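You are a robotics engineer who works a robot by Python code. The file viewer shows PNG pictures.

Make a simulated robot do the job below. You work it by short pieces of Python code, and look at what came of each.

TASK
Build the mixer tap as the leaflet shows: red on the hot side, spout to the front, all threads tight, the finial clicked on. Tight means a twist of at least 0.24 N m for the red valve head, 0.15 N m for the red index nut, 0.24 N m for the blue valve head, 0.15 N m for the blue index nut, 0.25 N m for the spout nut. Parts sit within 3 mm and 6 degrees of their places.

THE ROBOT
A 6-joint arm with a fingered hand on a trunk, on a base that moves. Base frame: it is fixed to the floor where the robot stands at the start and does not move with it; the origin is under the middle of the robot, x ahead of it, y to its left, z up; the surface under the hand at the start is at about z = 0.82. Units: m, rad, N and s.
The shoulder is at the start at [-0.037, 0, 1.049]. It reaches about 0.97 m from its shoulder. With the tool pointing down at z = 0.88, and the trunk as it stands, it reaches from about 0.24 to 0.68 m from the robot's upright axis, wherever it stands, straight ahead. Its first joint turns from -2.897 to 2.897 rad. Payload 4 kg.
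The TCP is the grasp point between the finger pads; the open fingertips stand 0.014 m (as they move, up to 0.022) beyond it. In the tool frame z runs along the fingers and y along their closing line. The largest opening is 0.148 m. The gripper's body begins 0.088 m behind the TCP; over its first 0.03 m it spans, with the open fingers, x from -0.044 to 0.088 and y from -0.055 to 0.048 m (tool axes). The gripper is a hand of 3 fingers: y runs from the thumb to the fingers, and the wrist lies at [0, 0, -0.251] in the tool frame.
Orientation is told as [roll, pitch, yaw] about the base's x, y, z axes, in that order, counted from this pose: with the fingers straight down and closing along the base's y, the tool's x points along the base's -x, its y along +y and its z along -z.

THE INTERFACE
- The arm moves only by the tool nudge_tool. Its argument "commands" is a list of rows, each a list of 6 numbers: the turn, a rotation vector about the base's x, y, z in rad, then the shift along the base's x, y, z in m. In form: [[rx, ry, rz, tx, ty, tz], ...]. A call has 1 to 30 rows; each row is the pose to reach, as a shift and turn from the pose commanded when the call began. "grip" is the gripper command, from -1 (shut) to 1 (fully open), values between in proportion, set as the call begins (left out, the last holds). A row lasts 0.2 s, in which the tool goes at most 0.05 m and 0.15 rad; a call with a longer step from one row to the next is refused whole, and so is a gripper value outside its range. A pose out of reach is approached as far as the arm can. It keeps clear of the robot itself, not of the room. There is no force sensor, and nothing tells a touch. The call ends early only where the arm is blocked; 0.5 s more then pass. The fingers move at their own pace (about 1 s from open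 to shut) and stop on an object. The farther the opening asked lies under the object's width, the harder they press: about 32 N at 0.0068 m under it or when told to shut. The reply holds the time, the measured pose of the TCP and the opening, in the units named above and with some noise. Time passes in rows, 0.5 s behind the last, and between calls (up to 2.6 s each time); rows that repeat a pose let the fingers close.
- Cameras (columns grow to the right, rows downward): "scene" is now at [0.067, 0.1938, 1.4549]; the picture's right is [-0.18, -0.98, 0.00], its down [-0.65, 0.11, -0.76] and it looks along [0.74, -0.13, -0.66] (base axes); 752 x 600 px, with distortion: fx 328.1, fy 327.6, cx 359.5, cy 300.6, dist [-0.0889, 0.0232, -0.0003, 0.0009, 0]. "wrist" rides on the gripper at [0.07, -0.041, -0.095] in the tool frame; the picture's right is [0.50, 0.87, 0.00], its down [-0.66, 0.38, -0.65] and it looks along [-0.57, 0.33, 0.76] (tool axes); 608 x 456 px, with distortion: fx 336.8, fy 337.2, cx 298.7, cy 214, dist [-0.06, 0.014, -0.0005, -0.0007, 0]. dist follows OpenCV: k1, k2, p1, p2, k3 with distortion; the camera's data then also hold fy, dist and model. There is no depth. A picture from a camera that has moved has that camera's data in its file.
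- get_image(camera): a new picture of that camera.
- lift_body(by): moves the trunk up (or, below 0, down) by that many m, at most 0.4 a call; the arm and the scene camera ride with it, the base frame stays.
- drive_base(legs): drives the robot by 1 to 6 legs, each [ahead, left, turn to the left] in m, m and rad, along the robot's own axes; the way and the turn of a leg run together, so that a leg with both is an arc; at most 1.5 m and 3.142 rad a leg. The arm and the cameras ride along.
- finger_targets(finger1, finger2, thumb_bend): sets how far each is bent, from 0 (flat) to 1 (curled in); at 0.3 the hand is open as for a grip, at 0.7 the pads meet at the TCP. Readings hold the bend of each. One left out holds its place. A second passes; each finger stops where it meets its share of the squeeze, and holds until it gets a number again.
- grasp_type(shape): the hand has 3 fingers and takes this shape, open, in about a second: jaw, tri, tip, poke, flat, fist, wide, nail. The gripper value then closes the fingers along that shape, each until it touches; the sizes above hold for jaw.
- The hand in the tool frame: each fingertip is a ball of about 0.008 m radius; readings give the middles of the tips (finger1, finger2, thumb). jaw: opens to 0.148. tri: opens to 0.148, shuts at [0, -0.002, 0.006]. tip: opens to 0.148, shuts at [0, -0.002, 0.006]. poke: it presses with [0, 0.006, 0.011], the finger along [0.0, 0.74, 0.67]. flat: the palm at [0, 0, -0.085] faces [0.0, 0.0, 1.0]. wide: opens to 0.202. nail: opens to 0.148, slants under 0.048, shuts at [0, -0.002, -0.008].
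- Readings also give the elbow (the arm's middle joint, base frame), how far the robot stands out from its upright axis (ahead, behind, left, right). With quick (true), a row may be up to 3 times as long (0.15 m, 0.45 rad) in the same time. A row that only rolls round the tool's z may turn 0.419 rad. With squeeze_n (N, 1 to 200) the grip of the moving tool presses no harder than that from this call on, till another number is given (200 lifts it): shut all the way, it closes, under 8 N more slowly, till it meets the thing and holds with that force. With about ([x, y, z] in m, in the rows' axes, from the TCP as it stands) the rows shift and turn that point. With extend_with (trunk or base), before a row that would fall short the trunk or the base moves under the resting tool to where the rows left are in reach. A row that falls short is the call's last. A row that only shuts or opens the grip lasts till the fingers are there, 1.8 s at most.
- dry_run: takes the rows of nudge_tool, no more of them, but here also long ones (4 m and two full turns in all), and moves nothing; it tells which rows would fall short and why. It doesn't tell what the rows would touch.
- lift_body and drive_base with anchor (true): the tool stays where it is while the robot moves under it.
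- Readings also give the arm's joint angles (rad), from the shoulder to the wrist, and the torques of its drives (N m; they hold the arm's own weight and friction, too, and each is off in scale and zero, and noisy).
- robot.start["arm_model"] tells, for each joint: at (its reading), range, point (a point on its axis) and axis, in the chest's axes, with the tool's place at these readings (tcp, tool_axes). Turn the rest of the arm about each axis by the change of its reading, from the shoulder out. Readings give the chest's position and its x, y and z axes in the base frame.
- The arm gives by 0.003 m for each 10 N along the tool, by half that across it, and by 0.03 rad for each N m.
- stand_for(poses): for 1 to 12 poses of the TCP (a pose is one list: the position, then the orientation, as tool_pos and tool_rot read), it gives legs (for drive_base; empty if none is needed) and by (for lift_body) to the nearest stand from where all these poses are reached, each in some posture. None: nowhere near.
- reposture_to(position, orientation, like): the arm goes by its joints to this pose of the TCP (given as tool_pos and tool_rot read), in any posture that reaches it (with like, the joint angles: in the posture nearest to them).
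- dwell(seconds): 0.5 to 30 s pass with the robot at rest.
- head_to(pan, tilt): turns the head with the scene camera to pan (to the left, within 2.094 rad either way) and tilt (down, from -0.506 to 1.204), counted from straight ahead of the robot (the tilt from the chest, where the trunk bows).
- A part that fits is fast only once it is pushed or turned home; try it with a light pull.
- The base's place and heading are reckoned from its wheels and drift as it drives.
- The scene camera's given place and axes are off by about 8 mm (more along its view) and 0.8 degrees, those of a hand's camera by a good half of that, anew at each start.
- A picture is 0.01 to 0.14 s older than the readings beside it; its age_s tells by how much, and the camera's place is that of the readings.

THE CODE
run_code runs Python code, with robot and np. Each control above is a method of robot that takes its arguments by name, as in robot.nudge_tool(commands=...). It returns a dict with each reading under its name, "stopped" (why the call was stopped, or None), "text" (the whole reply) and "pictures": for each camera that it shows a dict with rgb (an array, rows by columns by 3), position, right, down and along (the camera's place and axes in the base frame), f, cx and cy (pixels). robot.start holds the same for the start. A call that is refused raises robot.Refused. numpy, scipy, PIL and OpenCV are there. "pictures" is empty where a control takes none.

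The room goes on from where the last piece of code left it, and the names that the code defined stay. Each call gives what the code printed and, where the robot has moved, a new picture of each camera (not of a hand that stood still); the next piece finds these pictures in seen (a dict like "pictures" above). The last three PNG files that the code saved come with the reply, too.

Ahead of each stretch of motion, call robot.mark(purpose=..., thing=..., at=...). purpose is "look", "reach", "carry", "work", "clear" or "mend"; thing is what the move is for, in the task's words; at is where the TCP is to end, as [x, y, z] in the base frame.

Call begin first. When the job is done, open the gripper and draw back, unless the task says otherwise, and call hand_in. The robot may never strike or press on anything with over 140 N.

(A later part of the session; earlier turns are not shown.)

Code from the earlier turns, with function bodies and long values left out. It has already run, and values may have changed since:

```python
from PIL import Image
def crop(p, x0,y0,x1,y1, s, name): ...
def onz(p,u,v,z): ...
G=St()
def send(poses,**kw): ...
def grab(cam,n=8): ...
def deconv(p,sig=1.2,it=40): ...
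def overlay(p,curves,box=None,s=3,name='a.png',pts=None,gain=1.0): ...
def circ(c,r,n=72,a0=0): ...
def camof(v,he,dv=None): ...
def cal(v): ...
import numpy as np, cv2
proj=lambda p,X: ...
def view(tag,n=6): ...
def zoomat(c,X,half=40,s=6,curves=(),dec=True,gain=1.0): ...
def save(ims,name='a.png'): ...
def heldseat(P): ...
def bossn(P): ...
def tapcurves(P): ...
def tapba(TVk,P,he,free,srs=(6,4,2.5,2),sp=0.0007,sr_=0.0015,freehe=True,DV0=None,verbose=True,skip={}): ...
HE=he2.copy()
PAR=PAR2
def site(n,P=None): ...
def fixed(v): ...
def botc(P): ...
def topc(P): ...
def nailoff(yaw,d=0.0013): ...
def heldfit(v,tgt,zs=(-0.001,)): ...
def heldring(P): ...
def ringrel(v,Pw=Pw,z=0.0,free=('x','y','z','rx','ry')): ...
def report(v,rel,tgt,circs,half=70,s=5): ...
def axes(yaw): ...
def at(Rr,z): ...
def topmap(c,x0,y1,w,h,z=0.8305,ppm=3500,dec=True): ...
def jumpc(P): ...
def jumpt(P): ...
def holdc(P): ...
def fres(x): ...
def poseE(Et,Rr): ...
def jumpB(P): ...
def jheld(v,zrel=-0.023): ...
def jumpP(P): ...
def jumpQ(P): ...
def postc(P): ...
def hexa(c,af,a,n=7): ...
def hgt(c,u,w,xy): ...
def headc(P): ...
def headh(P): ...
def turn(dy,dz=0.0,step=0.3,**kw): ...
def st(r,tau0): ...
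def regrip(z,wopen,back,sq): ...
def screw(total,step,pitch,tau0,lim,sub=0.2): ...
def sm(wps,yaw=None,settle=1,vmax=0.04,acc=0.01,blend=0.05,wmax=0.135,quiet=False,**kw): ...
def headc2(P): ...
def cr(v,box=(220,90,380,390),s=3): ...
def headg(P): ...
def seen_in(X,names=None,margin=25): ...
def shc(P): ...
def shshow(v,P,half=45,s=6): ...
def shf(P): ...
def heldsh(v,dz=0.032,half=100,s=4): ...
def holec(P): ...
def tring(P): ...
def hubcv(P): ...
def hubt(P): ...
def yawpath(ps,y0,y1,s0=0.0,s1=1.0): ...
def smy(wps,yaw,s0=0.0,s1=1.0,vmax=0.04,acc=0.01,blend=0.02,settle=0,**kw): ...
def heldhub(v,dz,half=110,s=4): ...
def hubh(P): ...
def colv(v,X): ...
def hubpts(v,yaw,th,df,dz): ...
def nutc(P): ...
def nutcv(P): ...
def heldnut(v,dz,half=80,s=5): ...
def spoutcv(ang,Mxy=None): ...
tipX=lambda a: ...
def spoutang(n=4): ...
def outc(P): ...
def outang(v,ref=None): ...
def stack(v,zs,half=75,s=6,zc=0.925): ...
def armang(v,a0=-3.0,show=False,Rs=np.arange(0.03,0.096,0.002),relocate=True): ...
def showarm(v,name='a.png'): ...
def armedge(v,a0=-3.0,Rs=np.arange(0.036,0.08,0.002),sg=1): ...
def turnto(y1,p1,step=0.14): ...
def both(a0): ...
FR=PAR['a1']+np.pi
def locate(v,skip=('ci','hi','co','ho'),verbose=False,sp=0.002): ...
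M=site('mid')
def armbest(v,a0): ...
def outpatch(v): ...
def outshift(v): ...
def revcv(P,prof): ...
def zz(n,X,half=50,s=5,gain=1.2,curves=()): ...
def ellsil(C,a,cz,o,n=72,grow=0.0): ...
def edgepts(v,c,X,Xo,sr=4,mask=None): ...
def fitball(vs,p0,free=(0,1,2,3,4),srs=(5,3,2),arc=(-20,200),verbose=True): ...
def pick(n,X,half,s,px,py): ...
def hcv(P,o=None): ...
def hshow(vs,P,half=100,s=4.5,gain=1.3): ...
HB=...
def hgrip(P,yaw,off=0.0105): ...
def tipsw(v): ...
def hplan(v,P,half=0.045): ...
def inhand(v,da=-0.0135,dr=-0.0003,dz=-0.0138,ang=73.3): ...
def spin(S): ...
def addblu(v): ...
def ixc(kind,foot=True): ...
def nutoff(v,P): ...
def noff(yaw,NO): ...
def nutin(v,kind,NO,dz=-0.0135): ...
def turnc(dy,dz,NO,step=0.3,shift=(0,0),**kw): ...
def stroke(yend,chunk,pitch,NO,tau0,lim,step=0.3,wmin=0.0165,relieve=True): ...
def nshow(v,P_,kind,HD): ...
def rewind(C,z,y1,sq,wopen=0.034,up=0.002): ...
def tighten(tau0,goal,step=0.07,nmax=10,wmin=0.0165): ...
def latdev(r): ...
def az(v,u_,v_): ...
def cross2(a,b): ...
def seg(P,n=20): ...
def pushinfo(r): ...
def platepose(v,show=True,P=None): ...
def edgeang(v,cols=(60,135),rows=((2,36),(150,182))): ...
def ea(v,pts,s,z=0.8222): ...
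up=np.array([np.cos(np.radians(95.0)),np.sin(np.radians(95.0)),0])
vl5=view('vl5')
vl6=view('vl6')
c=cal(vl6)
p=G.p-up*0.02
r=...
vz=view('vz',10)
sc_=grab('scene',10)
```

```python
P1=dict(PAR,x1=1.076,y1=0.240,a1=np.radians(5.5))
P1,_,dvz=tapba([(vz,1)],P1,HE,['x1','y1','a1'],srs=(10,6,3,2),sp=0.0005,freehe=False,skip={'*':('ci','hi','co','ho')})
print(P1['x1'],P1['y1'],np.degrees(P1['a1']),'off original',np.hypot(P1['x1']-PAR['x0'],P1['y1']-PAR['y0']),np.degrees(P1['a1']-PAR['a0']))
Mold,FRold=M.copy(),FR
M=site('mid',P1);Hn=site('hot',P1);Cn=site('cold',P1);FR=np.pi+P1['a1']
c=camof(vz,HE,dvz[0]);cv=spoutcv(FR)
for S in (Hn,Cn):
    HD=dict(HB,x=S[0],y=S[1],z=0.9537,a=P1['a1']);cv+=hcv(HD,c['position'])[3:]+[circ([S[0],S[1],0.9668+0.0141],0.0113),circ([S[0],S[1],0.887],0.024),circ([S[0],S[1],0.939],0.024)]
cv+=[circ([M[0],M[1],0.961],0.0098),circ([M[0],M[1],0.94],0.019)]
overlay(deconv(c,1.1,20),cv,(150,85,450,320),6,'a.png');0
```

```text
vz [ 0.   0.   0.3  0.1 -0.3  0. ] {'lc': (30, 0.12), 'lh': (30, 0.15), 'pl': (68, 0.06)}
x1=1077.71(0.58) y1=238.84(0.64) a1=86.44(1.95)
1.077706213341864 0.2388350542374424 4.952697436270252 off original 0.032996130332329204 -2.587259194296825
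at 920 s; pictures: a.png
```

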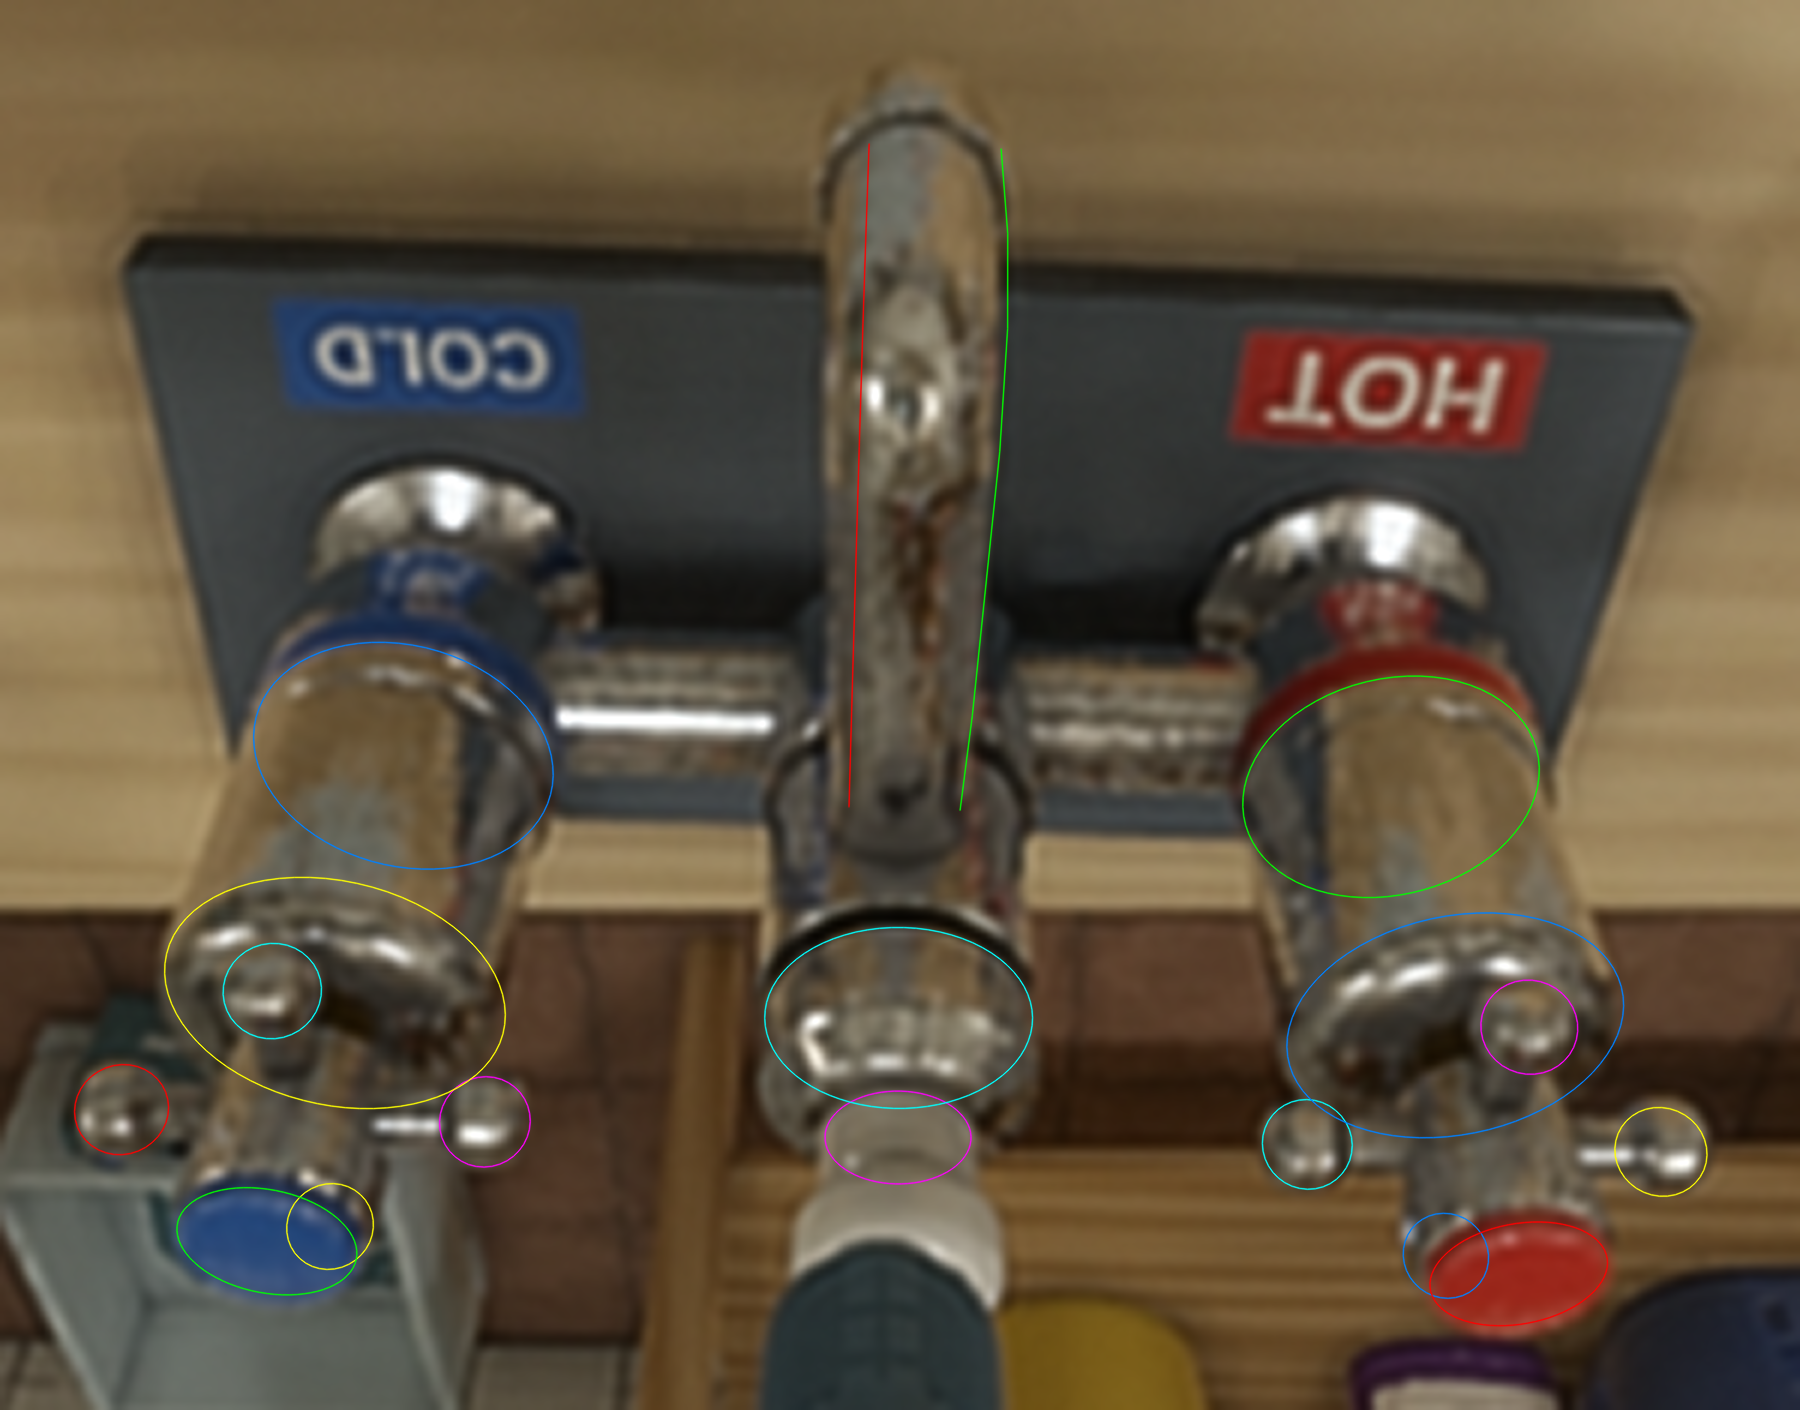

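```python
def plate(x,y,a):
    e1=np.array([np.cos(a),np.sin(a),0]);e2=np.array([-np.sin(a),np.cos(a),0]);return seg(np.array([np.array([x,y,0.8363])+i*0.06*e1+j*0.13*e2 for i,j in [(-1,1),(-1,-1),(1,-1),(1,1),(-1,1)]]))
ims=[]
for n in ['SA','SB','S3','S4','S5','S6','SG','S7','sref','sc_']:
    s=globals()[n];print(n,np.round(s['position'],3),s.get('clock'),s['rgb'].shape)
    u=proj(s,[1.07,0.26,0.85])[0]
    if s['rgb'].shape[0]==600 and 60<u[0]<690 and 60<u[1]<540:
        im=overlay(s,[plate(PAR['x0'],PAR['y0'],PAR['a0']),plate(P1['x1'],P1['y1'],P1['a1'])],(u[0]-60,u[1]-60,u[0]+60,u[1]+60),3,None);cv2.putText(im,n,(5,18),0,0.6,(255,255,0),1);ims.append(im)
save(ims[:5],'a.png')
if ims[5:]: save(ims[5:],'b.png')
```

```text
SA [0.056 0.265 1.466] None (600, 752, 3)
SB [0.025 0.169 1.42 ] None (600, 752, 3)
S3 [ 0.52  -0.565  1.554] None (600, 752, 3)
S4 [ 0.643 -0.442  1.555] None (600, 752, 3)
S5 [ 0.688 -0.389  1.555] None (600, 752, 3)
S6 [ 0.692 -0.378  1.554] None (600, 752, 3)
SG [ 0.692 -0.378  1.554] None (600, 752, 3)
S7 [ 0.692 -0.378  1.554] None (600, 752, 3)
sref [ 0.692 -0.378  1.554] None (600, 752, 3)
sc_ [ 0.692 -0.378  1.555] None (600, 752, 3)
at 920 s; pictures: a.png, b.png
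```

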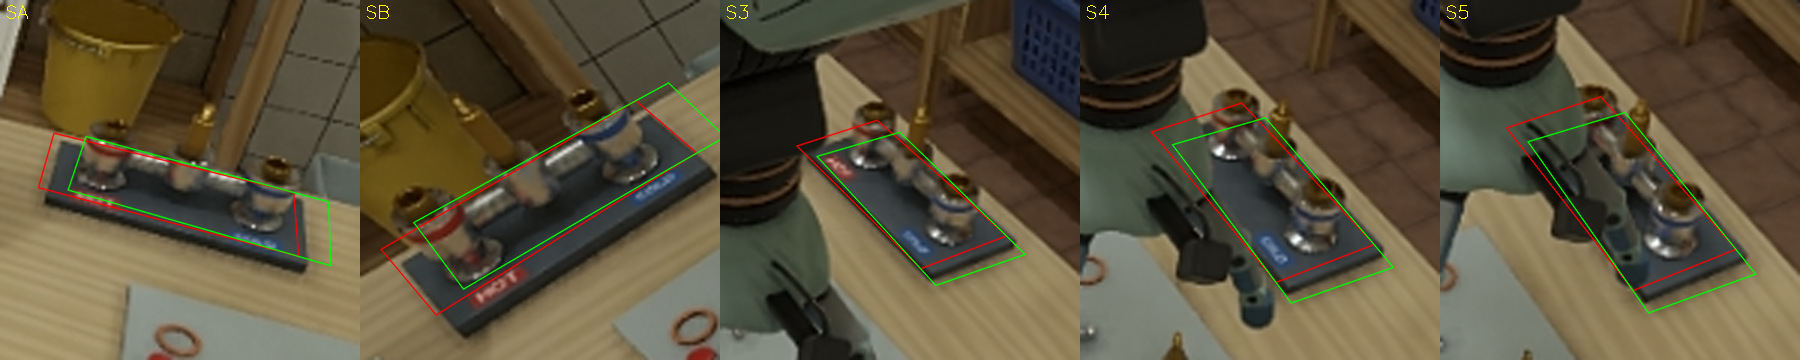

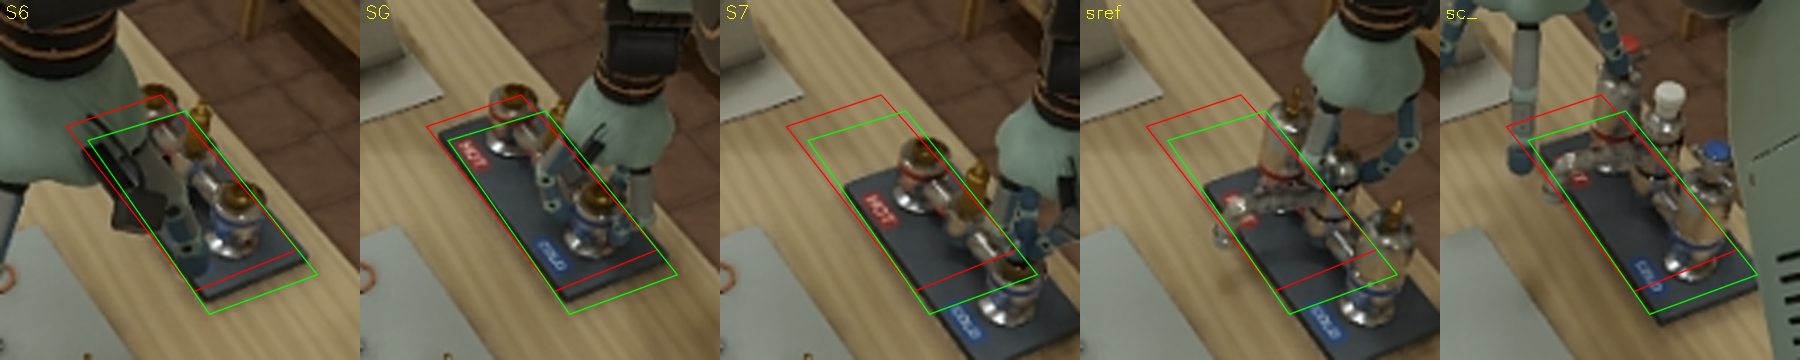

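Request:
hand_in()

```text
Handed in.
```

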